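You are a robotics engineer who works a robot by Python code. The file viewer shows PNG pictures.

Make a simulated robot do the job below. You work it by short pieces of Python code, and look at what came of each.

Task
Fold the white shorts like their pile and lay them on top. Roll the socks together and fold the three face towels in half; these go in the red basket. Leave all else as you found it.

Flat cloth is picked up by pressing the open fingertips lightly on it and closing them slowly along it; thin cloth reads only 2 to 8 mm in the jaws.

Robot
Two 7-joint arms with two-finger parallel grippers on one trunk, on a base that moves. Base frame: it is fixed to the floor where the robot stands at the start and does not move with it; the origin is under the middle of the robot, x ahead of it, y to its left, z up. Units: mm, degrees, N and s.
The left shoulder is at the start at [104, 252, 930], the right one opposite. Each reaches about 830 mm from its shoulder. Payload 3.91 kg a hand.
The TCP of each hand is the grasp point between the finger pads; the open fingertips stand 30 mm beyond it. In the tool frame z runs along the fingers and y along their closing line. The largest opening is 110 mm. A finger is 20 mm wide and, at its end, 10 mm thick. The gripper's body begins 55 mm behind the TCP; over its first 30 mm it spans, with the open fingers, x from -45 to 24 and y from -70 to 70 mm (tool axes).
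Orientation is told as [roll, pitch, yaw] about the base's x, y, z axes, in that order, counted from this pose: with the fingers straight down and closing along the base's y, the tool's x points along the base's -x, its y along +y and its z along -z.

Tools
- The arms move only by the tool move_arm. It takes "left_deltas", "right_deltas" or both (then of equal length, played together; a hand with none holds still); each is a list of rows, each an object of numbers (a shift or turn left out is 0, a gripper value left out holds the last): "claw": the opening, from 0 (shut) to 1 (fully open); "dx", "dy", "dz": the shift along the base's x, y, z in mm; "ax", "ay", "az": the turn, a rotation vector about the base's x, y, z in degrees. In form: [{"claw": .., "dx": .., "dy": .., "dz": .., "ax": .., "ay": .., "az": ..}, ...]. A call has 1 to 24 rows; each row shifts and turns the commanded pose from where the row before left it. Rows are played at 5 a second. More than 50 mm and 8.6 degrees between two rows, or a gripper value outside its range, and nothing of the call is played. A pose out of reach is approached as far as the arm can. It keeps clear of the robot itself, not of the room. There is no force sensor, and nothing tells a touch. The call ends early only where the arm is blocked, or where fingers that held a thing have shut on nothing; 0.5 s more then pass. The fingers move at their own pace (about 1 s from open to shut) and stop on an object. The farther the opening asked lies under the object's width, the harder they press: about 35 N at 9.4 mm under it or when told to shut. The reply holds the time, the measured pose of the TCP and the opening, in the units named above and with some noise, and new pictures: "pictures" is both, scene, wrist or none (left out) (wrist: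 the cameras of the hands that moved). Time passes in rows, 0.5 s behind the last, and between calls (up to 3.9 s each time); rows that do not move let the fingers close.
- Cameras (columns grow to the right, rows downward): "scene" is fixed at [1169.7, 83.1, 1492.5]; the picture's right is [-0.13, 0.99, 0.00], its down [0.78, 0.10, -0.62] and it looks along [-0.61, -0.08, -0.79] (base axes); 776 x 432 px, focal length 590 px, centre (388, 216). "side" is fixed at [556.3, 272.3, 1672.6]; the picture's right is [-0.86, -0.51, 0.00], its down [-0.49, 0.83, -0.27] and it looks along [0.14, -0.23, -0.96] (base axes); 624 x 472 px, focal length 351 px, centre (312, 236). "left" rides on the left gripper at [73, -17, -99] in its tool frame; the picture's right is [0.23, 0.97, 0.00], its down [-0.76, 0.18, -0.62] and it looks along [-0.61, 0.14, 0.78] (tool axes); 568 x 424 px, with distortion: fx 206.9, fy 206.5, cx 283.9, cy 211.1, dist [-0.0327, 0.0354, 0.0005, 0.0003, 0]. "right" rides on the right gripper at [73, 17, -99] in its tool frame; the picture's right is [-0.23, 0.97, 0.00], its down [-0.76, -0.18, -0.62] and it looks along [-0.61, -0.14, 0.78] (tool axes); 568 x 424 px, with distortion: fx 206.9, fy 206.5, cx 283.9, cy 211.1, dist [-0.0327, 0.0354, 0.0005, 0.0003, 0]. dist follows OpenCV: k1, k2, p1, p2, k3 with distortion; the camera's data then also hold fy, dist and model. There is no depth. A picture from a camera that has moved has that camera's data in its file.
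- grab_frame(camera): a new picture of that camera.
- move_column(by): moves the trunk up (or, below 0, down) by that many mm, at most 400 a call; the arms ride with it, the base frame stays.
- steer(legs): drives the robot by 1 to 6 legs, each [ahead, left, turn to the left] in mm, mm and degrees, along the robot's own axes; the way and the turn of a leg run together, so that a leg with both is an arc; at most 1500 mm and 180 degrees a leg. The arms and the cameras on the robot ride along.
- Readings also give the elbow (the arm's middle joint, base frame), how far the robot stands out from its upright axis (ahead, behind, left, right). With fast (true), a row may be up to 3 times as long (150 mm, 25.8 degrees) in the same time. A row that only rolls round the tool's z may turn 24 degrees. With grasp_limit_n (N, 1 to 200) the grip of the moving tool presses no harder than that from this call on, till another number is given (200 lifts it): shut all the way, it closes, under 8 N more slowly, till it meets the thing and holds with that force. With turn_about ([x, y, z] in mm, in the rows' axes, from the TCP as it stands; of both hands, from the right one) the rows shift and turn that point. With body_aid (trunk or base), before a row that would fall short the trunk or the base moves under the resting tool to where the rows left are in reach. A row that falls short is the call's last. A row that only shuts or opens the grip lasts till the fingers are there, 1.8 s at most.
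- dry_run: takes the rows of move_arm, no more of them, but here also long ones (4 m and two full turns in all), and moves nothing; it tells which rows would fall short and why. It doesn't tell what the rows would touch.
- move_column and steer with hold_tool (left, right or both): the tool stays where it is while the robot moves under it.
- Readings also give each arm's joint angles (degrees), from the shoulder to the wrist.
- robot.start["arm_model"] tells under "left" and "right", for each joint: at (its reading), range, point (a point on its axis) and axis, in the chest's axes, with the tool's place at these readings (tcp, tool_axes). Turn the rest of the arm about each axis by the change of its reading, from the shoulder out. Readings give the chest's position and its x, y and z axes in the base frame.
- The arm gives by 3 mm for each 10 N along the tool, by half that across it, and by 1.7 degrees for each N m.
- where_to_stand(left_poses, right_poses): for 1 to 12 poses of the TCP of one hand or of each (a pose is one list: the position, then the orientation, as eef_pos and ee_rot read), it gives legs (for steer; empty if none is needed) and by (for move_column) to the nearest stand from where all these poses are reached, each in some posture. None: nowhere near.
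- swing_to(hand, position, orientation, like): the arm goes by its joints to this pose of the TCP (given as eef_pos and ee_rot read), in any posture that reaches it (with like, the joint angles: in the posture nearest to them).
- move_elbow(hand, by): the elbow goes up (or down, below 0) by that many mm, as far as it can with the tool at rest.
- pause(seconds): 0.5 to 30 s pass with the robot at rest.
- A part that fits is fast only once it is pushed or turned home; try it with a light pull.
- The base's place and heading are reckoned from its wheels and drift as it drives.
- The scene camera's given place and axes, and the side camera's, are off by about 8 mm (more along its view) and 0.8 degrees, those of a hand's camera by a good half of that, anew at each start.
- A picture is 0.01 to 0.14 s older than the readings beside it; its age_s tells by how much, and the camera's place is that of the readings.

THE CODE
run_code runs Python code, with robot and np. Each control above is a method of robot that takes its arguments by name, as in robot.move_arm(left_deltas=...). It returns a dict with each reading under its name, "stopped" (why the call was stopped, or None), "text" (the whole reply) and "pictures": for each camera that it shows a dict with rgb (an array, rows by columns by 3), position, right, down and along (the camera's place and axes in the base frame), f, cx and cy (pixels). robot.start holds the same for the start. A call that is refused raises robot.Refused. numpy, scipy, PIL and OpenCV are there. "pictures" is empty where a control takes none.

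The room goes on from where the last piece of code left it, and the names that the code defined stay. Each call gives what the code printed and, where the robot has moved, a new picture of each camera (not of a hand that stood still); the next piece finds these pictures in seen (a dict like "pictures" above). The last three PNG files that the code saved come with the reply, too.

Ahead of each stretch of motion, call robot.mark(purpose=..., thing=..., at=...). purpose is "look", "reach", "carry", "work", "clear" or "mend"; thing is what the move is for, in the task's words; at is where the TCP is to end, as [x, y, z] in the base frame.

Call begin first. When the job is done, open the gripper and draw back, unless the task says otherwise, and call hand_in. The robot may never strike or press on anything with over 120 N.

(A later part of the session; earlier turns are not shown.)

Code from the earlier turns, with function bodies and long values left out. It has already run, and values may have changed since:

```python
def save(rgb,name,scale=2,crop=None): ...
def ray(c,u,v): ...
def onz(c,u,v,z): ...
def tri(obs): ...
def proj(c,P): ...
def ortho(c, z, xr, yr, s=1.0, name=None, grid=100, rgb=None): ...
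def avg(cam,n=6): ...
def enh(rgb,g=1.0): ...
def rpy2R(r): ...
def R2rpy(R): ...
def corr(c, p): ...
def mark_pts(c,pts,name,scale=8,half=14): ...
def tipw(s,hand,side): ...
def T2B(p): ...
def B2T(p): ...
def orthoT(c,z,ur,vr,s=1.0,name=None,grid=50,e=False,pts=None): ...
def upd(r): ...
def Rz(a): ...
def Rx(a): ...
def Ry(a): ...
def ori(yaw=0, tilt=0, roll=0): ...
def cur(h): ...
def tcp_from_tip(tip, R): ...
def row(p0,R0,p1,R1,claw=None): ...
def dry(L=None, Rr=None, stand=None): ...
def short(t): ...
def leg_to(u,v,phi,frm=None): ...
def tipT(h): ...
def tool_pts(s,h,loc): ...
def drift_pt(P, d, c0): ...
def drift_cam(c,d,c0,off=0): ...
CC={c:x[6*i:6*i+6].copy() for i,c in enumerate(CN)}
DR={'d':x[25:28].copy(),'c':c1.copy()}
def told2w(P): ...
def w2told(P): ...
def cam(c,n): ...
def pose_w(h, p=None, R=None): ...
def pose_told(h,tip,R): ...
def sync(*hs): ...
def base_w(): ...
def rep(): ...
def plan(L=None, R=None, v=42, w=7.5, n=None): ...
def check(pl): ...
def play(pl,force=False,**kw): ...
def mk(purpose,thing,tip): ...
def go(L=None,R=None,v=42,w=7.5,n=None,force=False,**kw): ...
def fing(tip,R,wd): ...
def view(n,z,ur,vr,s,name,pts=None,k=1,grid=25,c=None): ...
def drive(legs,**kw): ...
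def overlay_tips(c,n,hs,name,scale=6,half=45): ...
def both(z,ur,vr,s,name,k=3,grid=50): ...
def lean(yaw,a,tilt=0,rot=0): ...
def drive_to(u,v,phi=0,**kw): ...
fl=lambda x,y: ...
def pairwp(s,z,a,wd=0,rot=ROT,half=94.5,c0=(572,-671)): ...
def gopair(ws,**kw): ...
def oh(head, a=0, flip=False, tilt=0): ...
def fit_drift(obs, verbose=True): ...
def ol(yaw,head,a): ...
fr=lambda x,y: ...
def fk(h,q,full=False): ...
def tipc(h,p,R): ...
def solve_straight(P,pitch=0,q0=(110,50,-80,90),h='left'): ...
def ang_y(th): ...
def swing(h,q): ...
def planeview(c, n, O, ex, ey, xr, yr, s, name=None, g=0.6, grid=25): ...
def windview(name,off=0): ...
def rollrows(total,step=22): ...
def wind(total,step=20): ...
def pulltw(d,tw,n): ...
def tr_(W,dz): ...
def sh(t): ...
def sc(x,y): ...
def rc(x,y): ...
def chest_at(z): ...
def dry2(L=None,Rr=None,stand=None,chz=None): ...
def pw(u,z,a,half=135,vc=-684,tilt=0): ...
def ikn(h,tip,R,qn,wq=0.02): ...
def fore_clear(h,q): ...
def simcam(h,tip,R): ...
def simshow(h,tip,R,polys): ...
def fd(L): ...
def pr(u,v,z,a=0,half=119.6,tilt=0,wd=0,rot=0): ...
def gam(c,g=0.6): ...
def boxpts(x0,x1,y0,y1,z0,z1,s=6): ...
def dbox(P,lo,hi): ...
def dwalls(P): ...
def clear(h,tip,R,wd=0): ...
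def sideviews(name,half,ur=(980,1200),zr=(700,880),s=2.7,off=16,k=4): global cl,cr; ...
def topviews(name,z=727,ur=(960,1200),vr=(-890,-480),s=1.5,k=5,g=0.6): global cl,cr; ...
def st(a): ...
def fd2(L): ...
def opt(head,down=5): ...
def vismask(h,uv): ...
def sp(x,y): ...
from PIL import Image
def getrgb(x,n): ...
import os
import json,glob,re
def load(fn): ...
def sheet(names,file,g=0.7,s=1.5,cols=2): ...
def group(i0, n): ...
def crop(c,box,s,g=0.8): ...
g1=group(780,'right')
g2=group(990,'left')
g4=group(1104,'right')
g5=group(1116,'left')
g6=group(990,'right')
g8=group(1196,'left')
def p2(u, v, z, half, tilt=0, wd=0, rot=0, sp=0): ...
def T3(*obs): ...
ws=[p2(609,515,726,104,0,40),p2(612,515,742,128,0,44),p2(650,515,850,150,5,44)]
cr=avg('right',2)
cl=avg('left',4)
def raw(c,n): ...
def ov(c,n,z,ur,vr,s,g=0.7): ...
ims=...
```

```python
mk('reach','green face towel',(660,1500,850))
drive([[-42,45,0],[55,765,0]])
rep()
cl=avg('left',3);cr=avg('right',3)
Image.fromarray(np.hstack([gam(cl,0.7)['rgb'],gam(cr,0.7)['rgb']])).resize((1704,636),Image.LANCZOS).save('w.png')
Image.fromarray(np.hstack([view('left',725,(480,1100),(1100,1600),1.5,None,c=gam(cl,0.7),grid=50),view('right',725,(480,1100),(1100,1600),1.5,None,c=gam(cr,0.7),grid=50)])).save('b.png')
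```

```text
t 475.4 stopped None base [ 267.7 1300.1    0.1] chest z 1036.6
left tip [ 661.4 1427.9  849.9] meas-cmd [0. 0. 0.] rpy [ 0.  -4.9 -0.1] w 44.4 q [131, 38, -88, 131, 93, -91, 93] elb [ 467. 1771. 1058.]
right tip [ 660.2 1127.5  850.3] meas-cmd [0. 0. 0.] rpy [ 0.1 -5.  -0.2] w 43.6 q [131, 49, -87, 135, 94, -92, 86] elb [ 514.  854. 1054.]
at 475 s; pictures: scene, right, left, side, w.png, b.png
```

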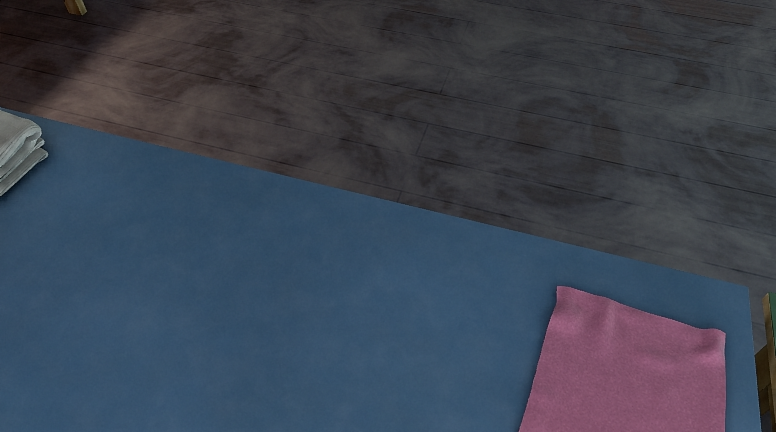

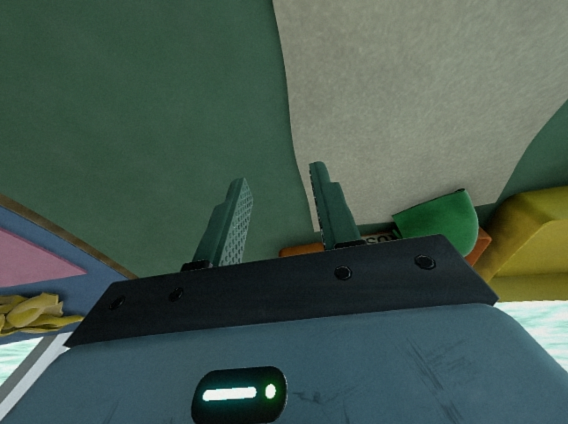

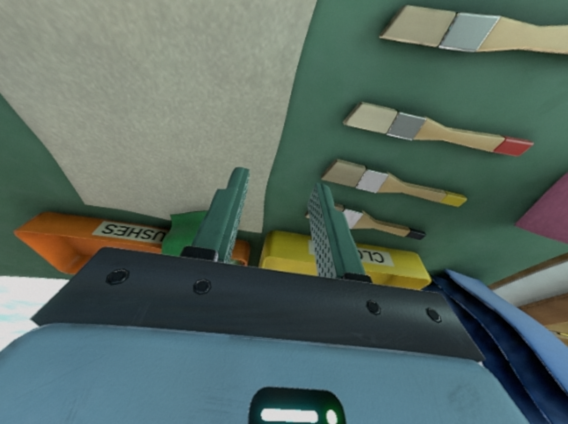

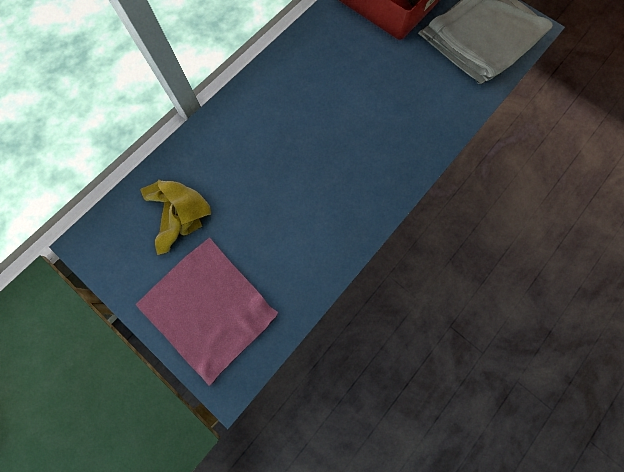

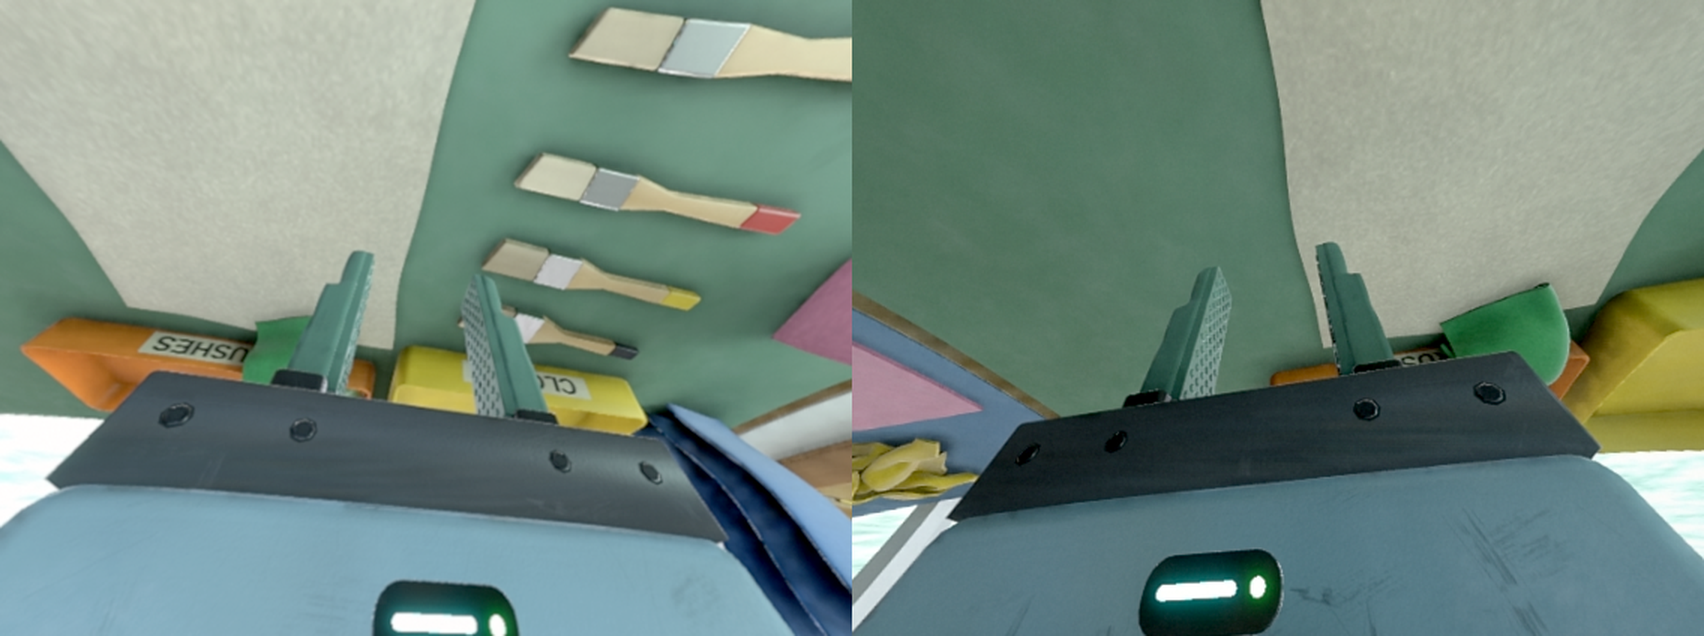

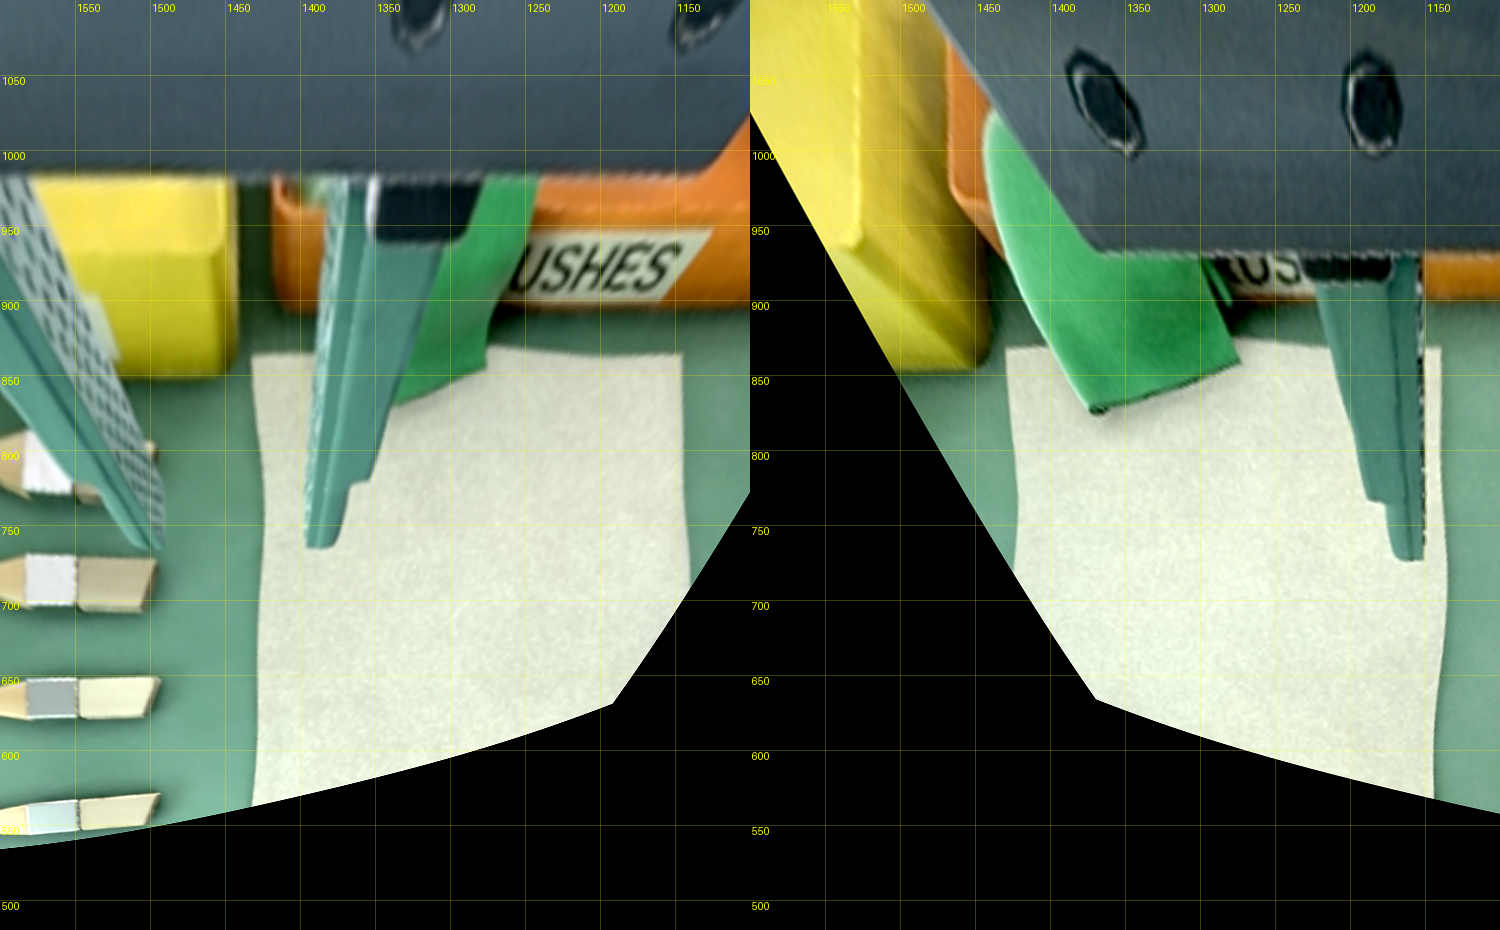

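```python
mk('reach','green face towel',(858,1300,724))
ok=go(L=[((770,1365,845),ori(8,8),44),((835,1300,785),ori(17,10),44)],R=[((750,1125,850),ori(15,10),44),((830,1125,820),ori(30,14),44)],v=40)
rep()
cl=avg('left',4);cr=avg('right',4)
Image.fromarray(np.hstack([crop(cl,(150,40,430,280),3,0.7),crop(cr,(288,40,568,280),3,0.7)])).save('a.png')
Image.fromarray(np.hstack([view('left',727,(790,990),(1220,1420),4,None,c=gam(cl,0.7),grid=10),view('right',727,(790,990),(1220,1420),4,None,c=gam(cr,0.6),grid=10)])).save('b.png')
```

```text
t 477.3 stopped None base [ 267.8 1299.8    0.1] chest z 1036.9
left tip [ 835.5 1299.   785.1] meas-cmd [ 0.5 -1.   0.1] rpy [-0.1 -9.9 17.2] w 44.4 q [124, 8, -94, 83, 81, -86, 92] elb [ 536. 1615. 1024.]
right tip [ 830.7 1124.6  819.7] meas-cmd [ 0.7 -0.4 -0.3] rpy [ -0.1 -13.7  30. ] w 43.6 q [125, 44, -88, 106, 83, -80, 32] elb [ 532.  877. 1028.]
at 477 s; pictures: scene, right, left, side, a.png, b.png
```

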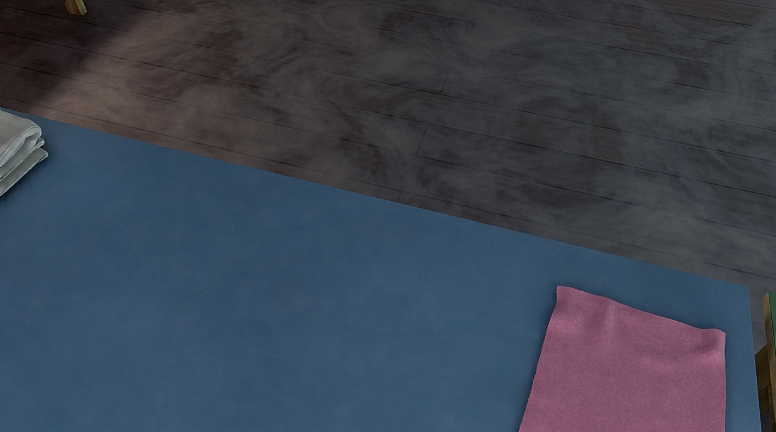

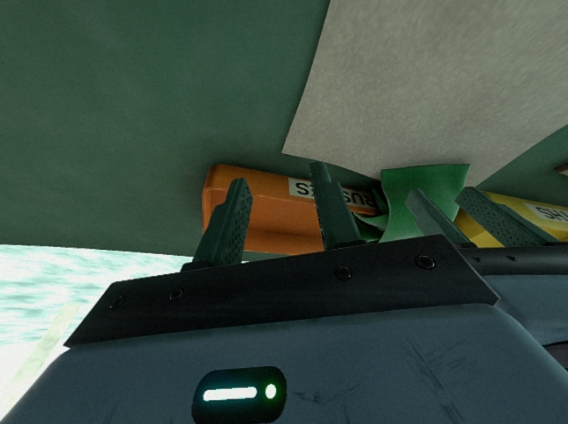

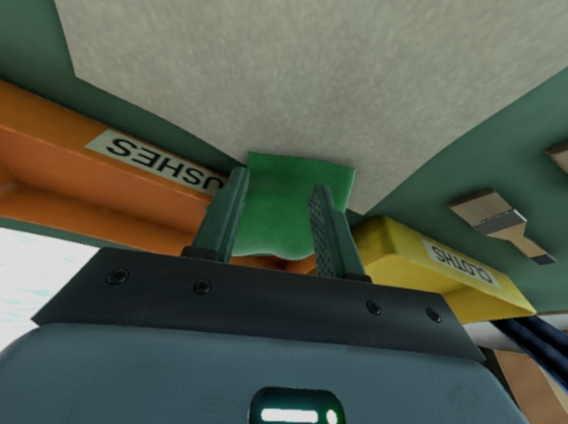

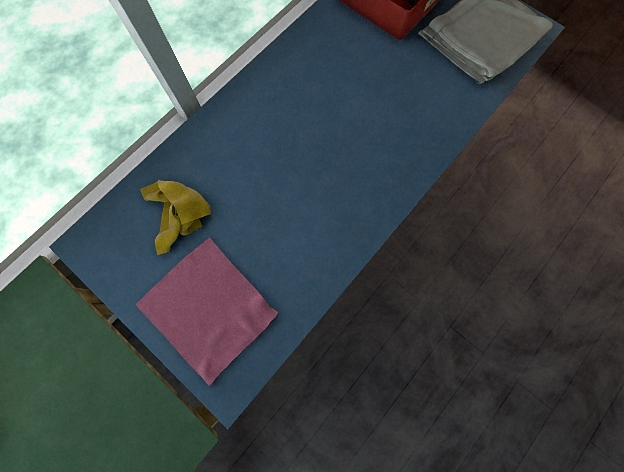

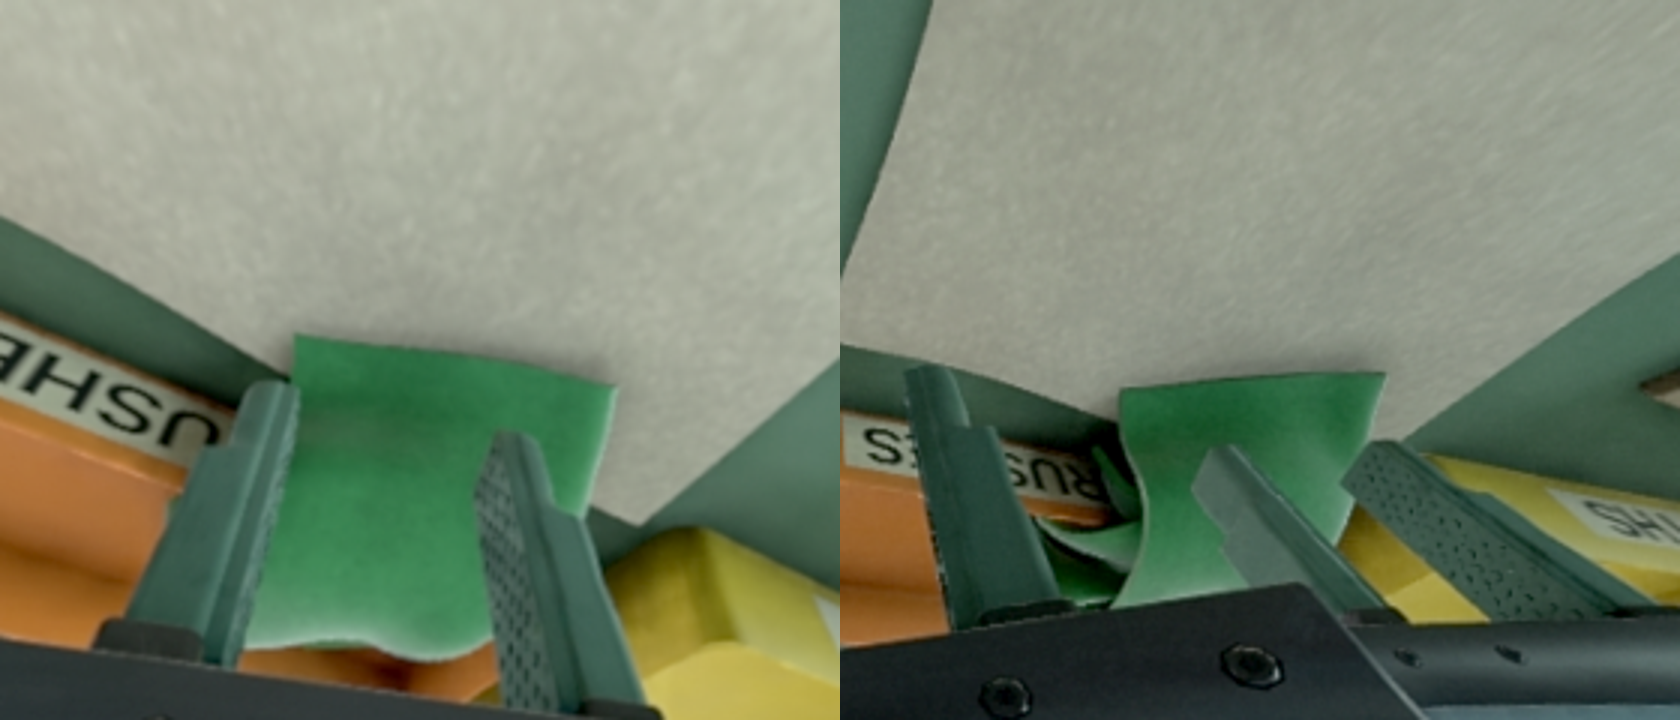

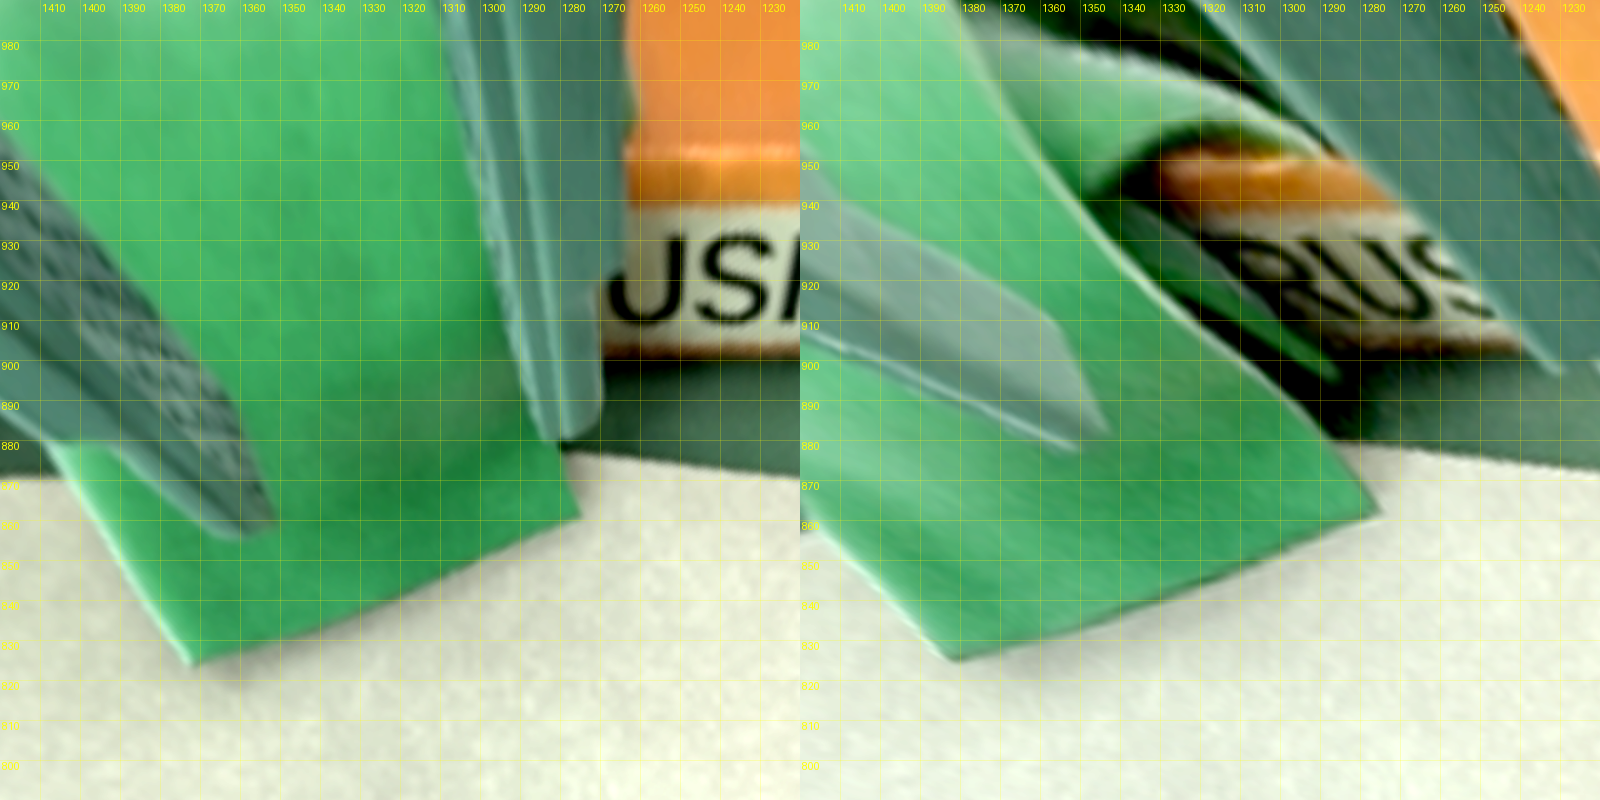

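```python
cr_g=avg('right',8);cl_g=avg('left',8)
ids=[(i,n) for i in range(1560,1700) for n in('left','right') if os.path.exists('pics/%d_%s.json'%(i,n))]
lastp={}
for i,n in ids:
    j=json.load(open('pics/%d_%s.json'%(i,n)));p=B2T(np.array(j['position']))
    if n in lastp and np.linalg.norm(p-lastp[n])<5: continue
    lastp[n]=p;print(i,n,np.round(p))
Image.fromarray(np.hstack([crop(cr_g,(340,150,480,250),7,0.55),crop(cl_g,(200,140,300,240),7,0.55)])).save('a.png')
print(B2T(cam(cr_g,'right')['position']),B2T(cam(cl_g,'left')['position']))
```

```text
1560 left [731. 695. 941.]
1597 right [752. 458. 955.]
1611 left [776. 668. 881.]
1616 right [794. 493. 952.]
1619 left [787. 663. 852.]
1642 left [748. 729. 911.]
1645 right [803. 573. 893.]
1659 right [792. 589. 844.]
1661 left [743. 729. 896.]
1665 left [ 695.  642. 1136.]
1667 right [ 708.  498. 1142.]
1685 left [478. 617. 856.]
1687 right [492. 473. 861.]
1696 left [502. 682. 971.]
1698 right [526. 412. 976.]
[ 733.96249822 1093.15064239  927.23897028] [ 748.391717   1256.57603501  894.44504947]
at 477 s; pictures: a.png
```

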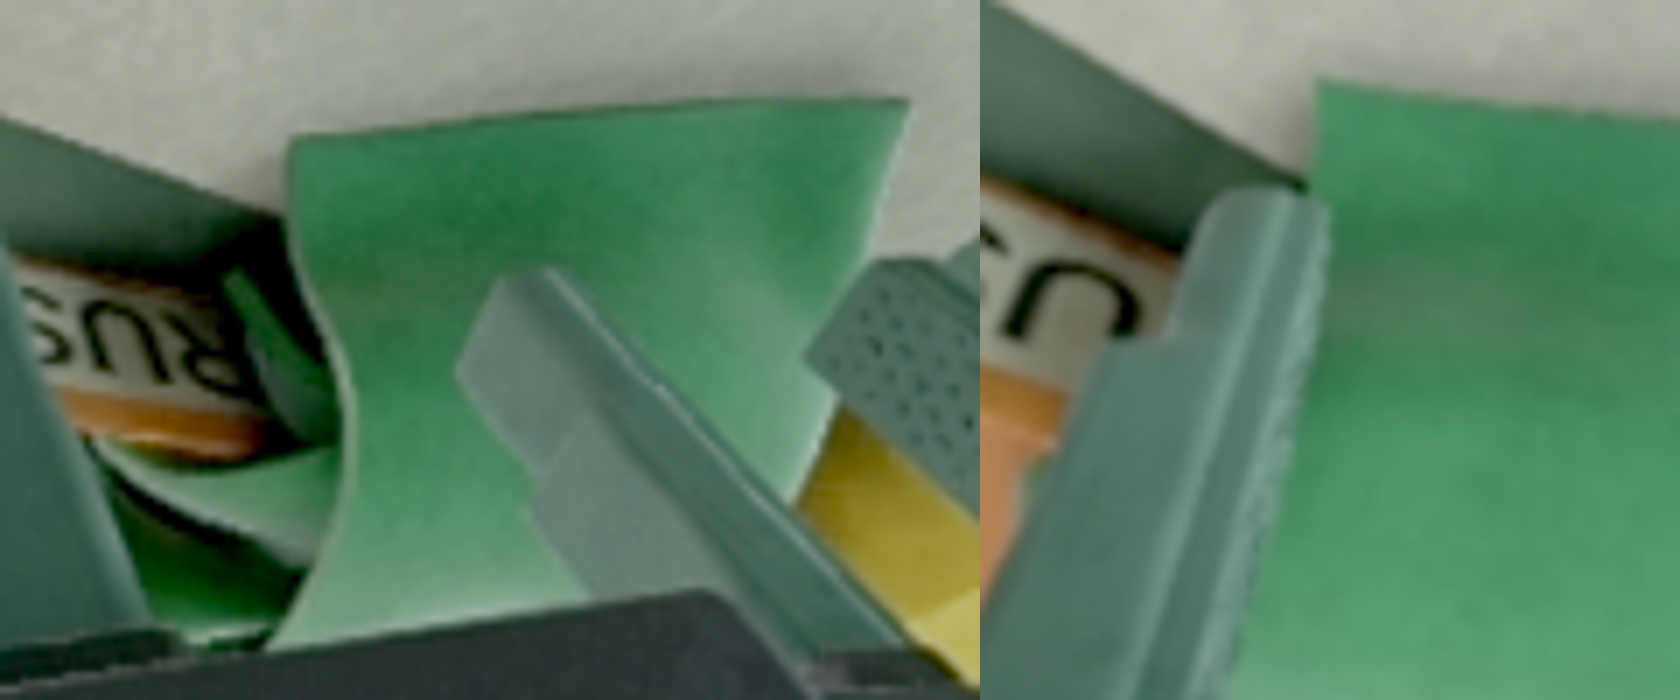

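```python
ids=[(i,n) for i in range(1700,1800) for n in('left','right') if os.path.exists('pics/%d_%s.json'%(i,n))]
lastp={};firsts=[]
for i,n in ids:
    j=json.load(open('pics/%d_%s.json'%(i,n)));p=B2T(np.array(j['position']))
    if n in lastp and np.linalg.norm(p-lastp[n])<5: continue
    lastp[n]=p;print(i,n,np.round(p));firsts.append((i,n))
def curve3(c1,n1,P1,z1,c2,n2,P2,z2,step=4):
    # two ortho traces (u,v) of one edge, on planes z1,z2 -> 3-D points
    o1=B2T(cam(c1,n1)['position']);o2=B2T(cam(c2,n2)['position']);out=[]
    def dens(P,k):
        P=np.array(P,float);s=np.r_[0,np.cumsum(np.linalg.norm(np.diff(P,axis=0),axis=1))];t=np.arange(0,s[-1],k);return np.c_[np.interp(t,s,P[:,0]),np.interp(t,s,P[:,1])]
    D2=dens(P2,0.5)
    for p in dens(P1,step):
        d=np.r_[p,z1]-o1;zs=np.arange(718,860,0.5);X=o1+d*((zs-o1[2])/d[2])[:,None]
        Y=o2+(X-o2)*((z2-o2[2])/(X[:,2]-o2[2]))[:,None]
        e=np.linalg.norm(Y[:,None,:2]-D2[None],axis=2).min(1);k=e.argmin();out.append(np.r_[X[k],e[k]])
    return np.round(out,1)
la=load('pics/%d_left.png'%[i for i,n in firsts if n=='left' and B2T(np.array(load('pics/%d_left.png'%i)['position']))[1]>1300][0])
print(B2T(cam(la,'left')['position']))
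print(curve3(la,'left',[(855,1276),(880,1276),(900,1268),(920,1258),(950,1247),(980,1241)],725,cr_g,'right',[(862,1275),(880,1288),(900,1310),(920,1332),(940,1348),(960,1361),(985,1374),(1020,1390)],727,10))
Image.fromarray(np.hstack([view('left',725,(830,1030),(1200,1400),4,None,c=gam(la,0.7),grid=10),view('right',727,(860,1060),(1250,1450),4,None,c=gam(cr_g,0.6),grid=10)])).save('b.png')
```

```text
1702 left [502. 682. 971.]
1702 right [526. 412. 976.]
1708 left [ 445. 1444.  970.]
1711 right [ 467. 1174.  976.]
1717 left [ 631. 1304.  899.]
1721 right [ 630. 1132.  933.]
[ 575.01418518 1413.60238289  966.34793759]
[[ 856.7 1275.1  723.5    7.9]
 [ 863.8 1276.6  726.     0.2]
 [ 868.8 1278.9  730.     0.2]
 [ 872.5 1279.6  734.5    0.4]
 [ 874.1 1279.3  740.     0.1]
 [ 874.5 1279.3  746.     0.4]
 [ 875.  1278.6  751.5    0.3]
 [ 875.9 1278.   756.5    0.4]
 [ 876.7 1278.3  761.5    0.3]
 [ 877.8 1278.4  766.     0.5]
 [ 878.7 1278.6  770.5    0.4]
 [ 881.  1279.4  774.     0.4]
 [ 883.1 1280.3  777.5    0.6]
 [ 885.8 1280.9  780.5    0.5]]
at 477 s; pictures: b.png
```

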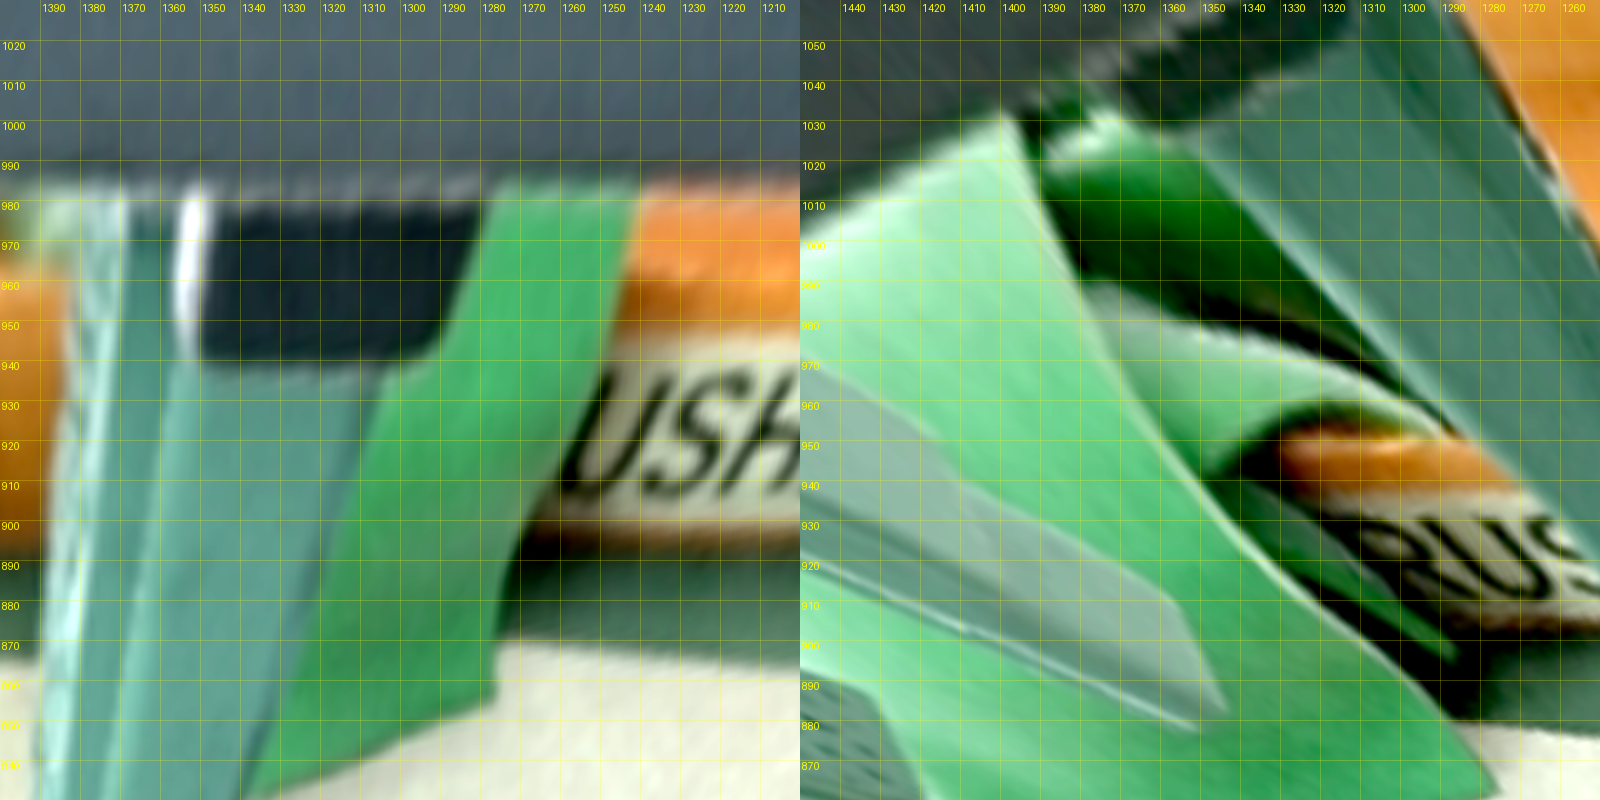

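```python
mk('reach','green face towel',(867,1296,722))
ok=go(L=[((852,1290,750),ori(20,12),42),((867,1296,722),ori(20,12),42)],v=[20,14])
rep()
cl=avg('left',1);cr=avg('right',1);a=np.hstack([crop(cl,(200,120,400,260),4,0.6),crop(cr,(320,130,520,270),4,0.6)])
if ok:
    ok=go(L=[((861,1294,722),ori(20,12),0)],n=[7])
    rep()
cl=avg('left',2);cr=avg('right',2)
Image.fromarray(np.vstack([a,np.hstack([crop(cl,(200,120,400,260),4,0.6),crop(cr,(320,130,520,270),4,0.6)])])).save('a.png')
```

```text
t 478.7 stopped None base [ 267.8 1299.8    0.1] chest z 1036.9
left tip [ 866.7 1294.9  722.8] meas-cmd [-0.3 -1.1  0.8] rpy [ -0.  -11.8  19.8] w 41.2 q [118, 4, -97, 72, 75, -81, 90] elb [ 537. 1591.  988.]
right tip [ 830.2 1123.9  820.2] meas-cmd [ 0.2 -1.1  0.2] rpy [ -0.1 -14.   29.9] w 43.6 q [124, 44, -88, 106, 83, -80, 32] elb [ 531.  876. 1028.]
t 495.4 stopped None base [ 267.8 1299.8    0.1] chest z 1037.8
left tip [ 861.7 1293.2  722.8] meas-cmd [ 0.7 -0.8  0.8] rpy [  0.2 -11.9  19.6] w 4.2 q [119, 4, -98, 73, 75, -80, 91] elb [ 537. 1591.  992.]
right tip [ 830.4 1123.9  820.1] meas-cmd [ 0.4 -1.1  0.1] rpy [ -0.1 -14.   29.9] w 43.6 q [124, 44, -88, 106, 83, -80, 32] elb [ 531.  876. 1028.]
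at 495 s; pictures: scene, left, side, a.png
```

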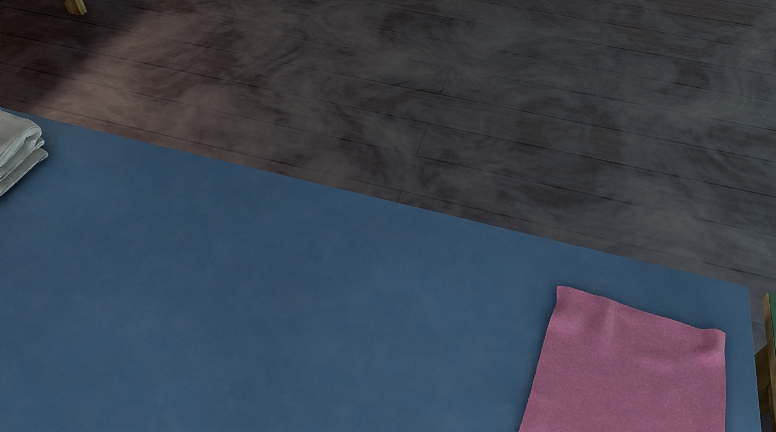

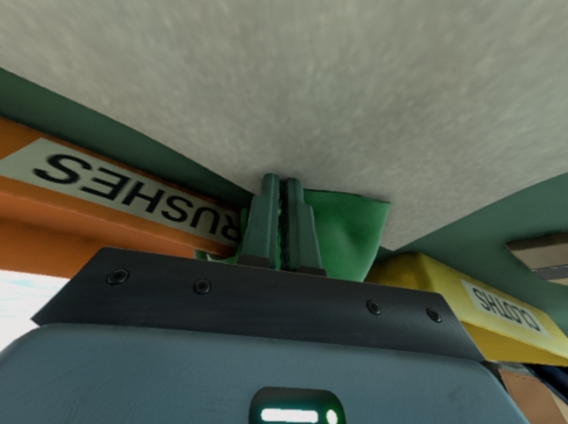

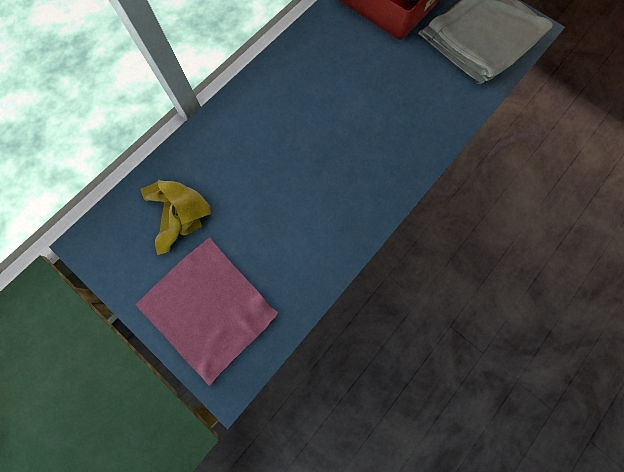

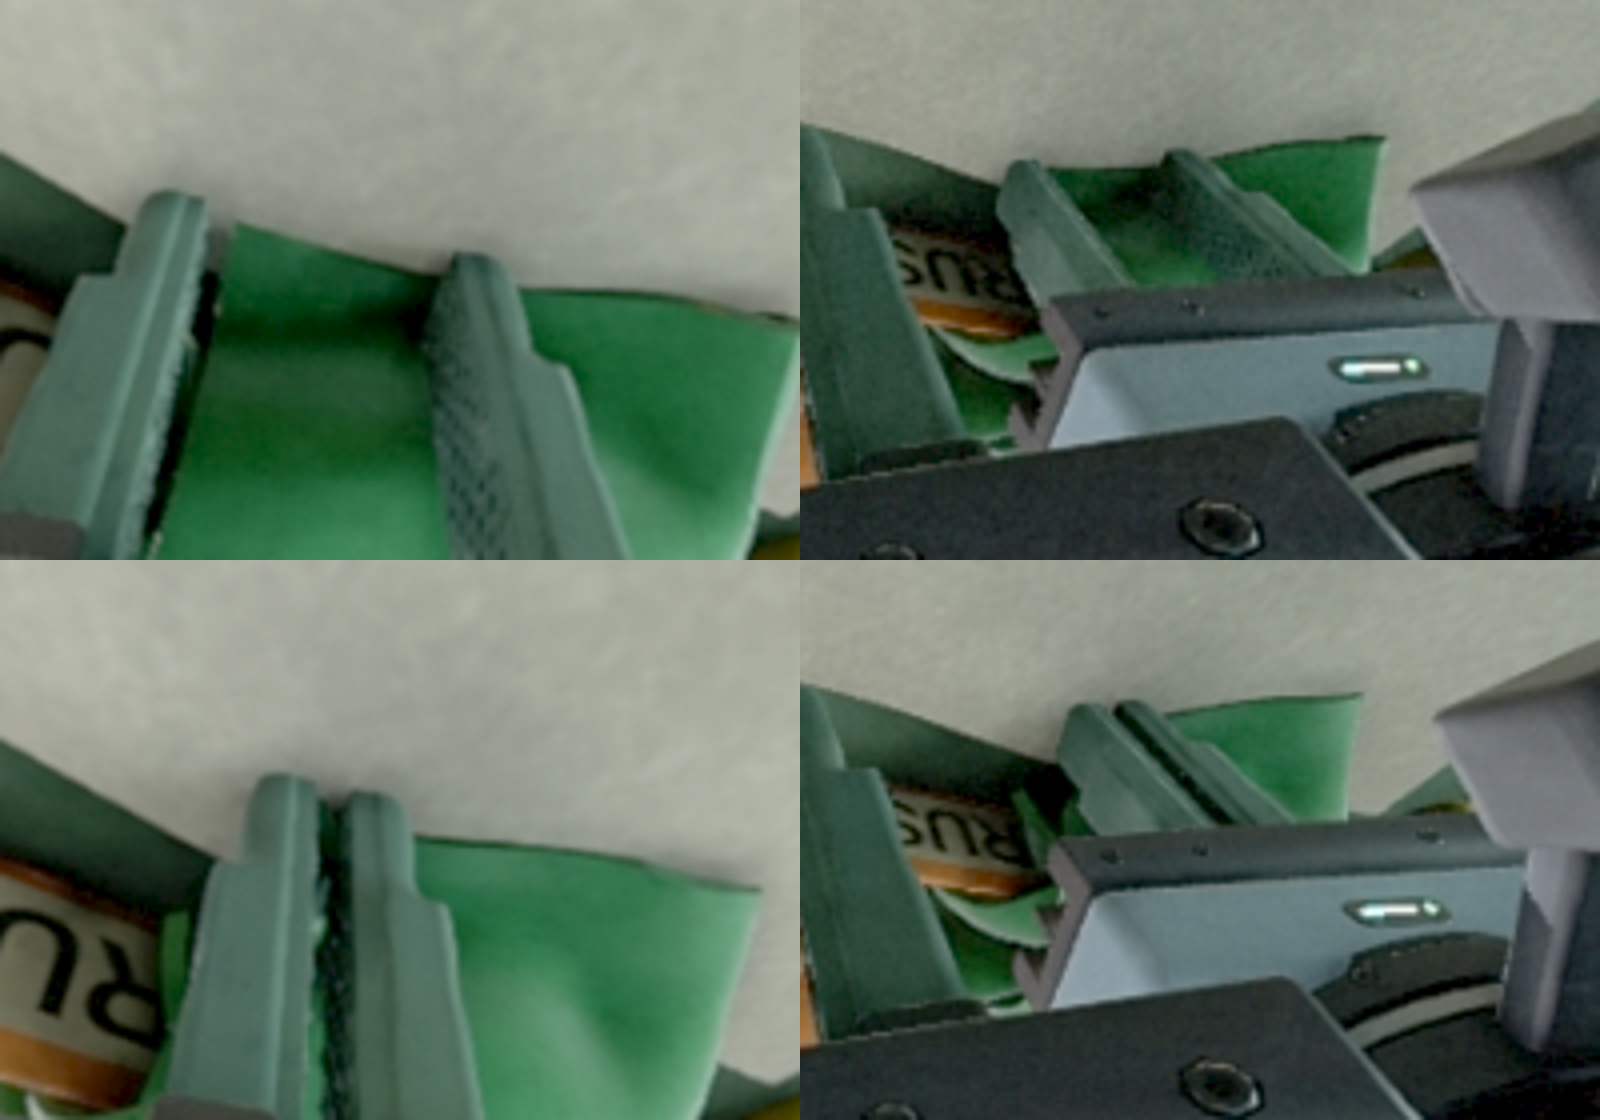

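```python
mk('work','green face towel',(700,1440,770))
ok=go(L=[((800,1298,758),ori(15,8),0),((735,1360,775),ori(8,3),0),((700,1440,770),ori(5,0),0)],R=[((822,1135,818),ori(28,13),43),((810,1170,810),ori(24,12),43),((800,1215,805),ori(20,10),43)],v=24)
rep()
cl=avg('left',3);cr=avg('right',3)
Image.fromarray(np.hstack([crop(cl,(60,80,340,300),3,0.6),crop(cr,(260,60,540,280),3,0.6)])).save('a.png')
Image.fromarray(np.hstack([view('left',727,(680,1000),(1200,1480),2.8,None,c=gam(cl,0.7),grid=20),view('right',727,(680,1000),(1200,1480),2.8,None,c=gam(cr,0.6),grid=20)])).save('b.png')
```

```text
t 498.1 stopped None base [ 267.8 1299.8    0.1] chest z 1038.3
left tip [ 699.9 1439.1  770.2] meas-cmd [-0.1 -0.9  0.2] rpy [0.2 0.4 5. ] w 4.0 q [122, 38, -95, 121, 86, -86, 87] elb [ 466. 1773. 1014.]
right tip [ 800.3 1213.7  804.9] meas-cmd [ 0.3 -1.3 -0.1] rpy [ -0.1 -10.1  19.8] w 43.6 q [124, 30, -89, 105, 81, -85, 56] elb [ 568.  950. 1024.]
at 499 s; pictures: scene, right, left, side, a.png, b.png
```

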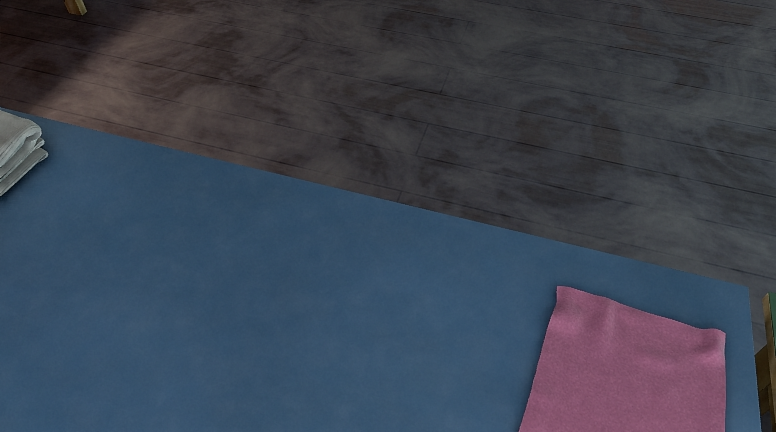

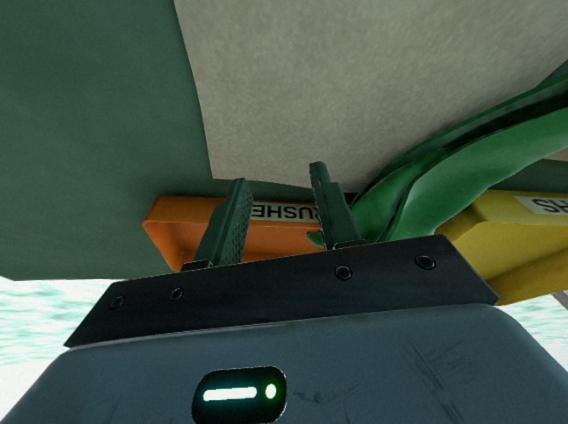

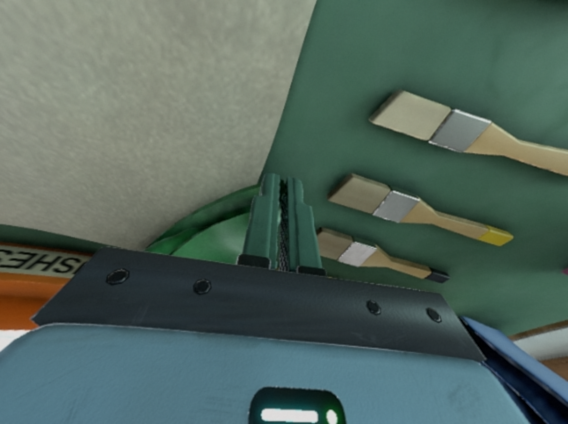

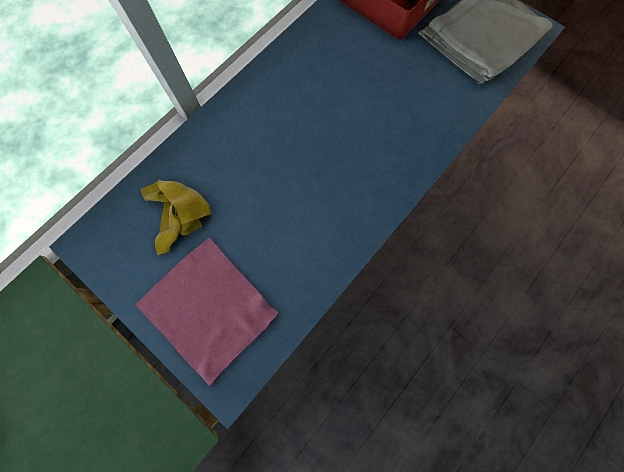

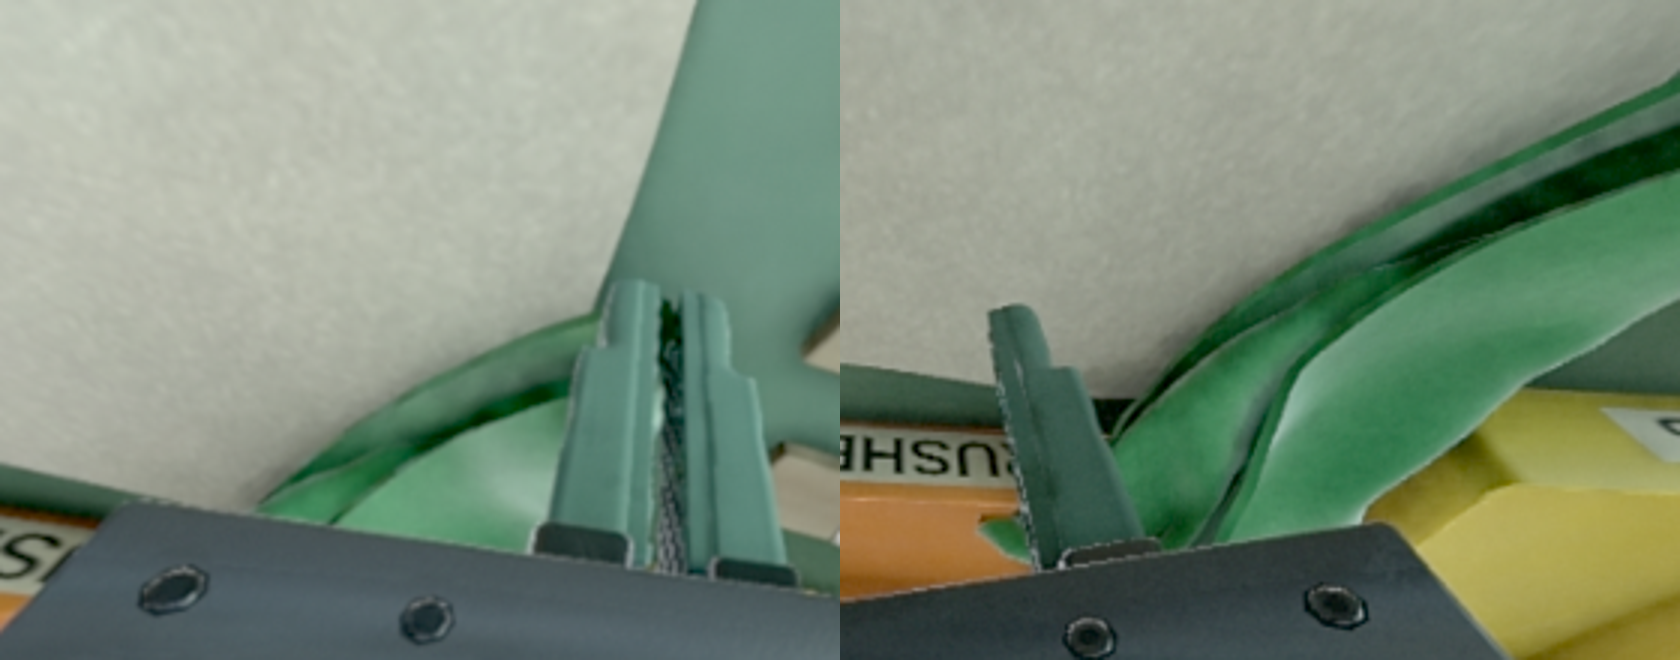

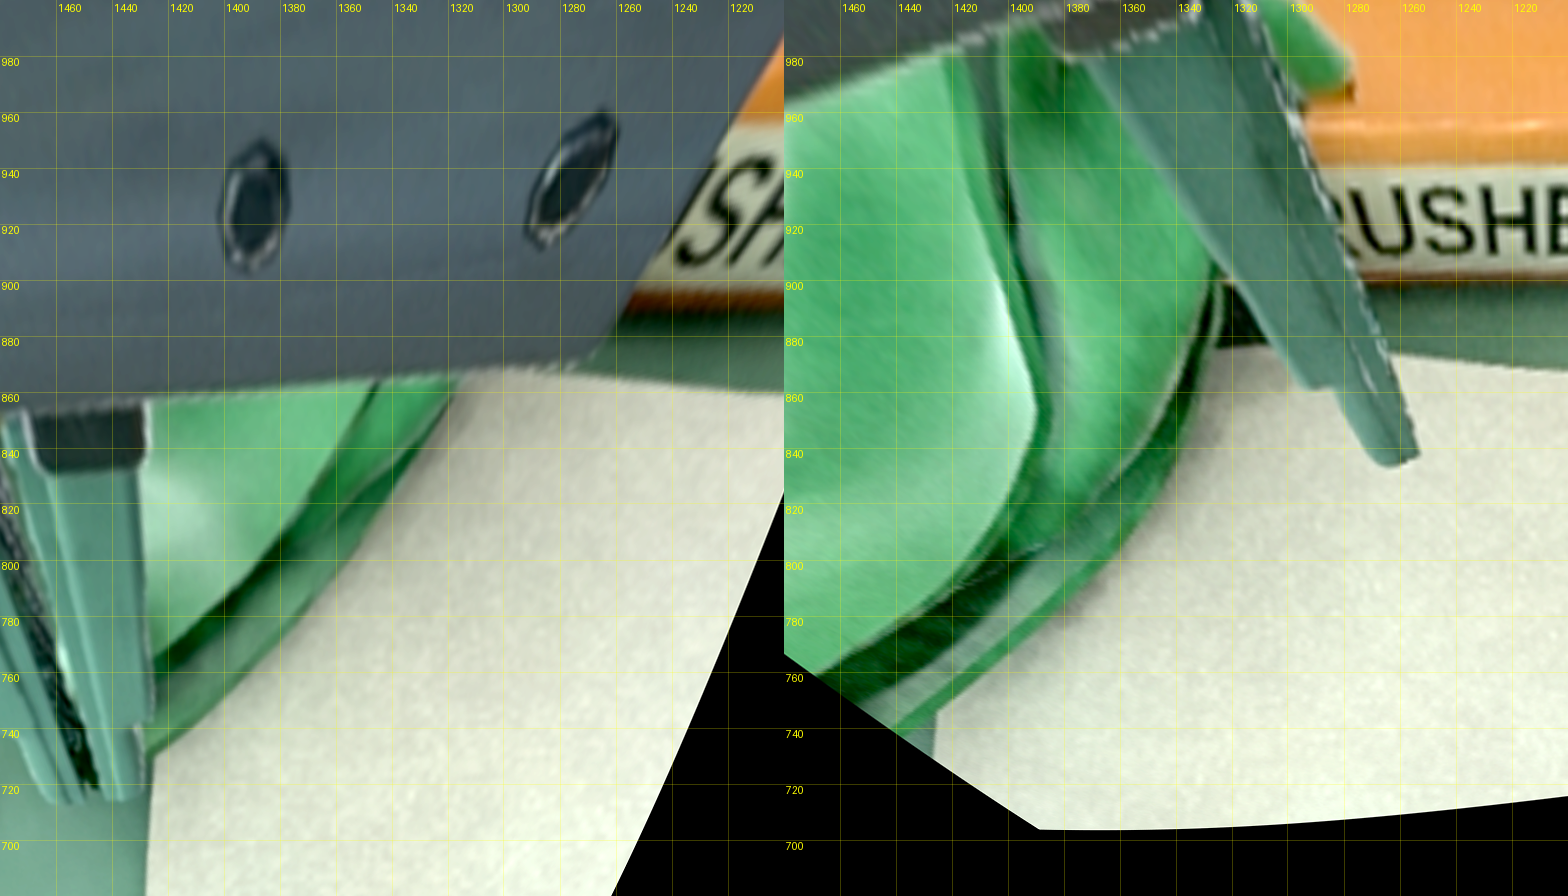

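```python
L=[((735,1410,870),ori(0,5),0),((770,1385,980),ori(-5,15),0),((770,1375,1095),ori(-10,28),0)]
Rw=[((785,1190,820),ori(45,25),43),((770,1170,835),ori(68,40),43),((760,1160,850),ori(90,55),43)]
print(check(plan(L,Rw,30,7.5,None)))
```

```text
(12, 'every row is in reach')
at 499 s; pictures: scene, side
```

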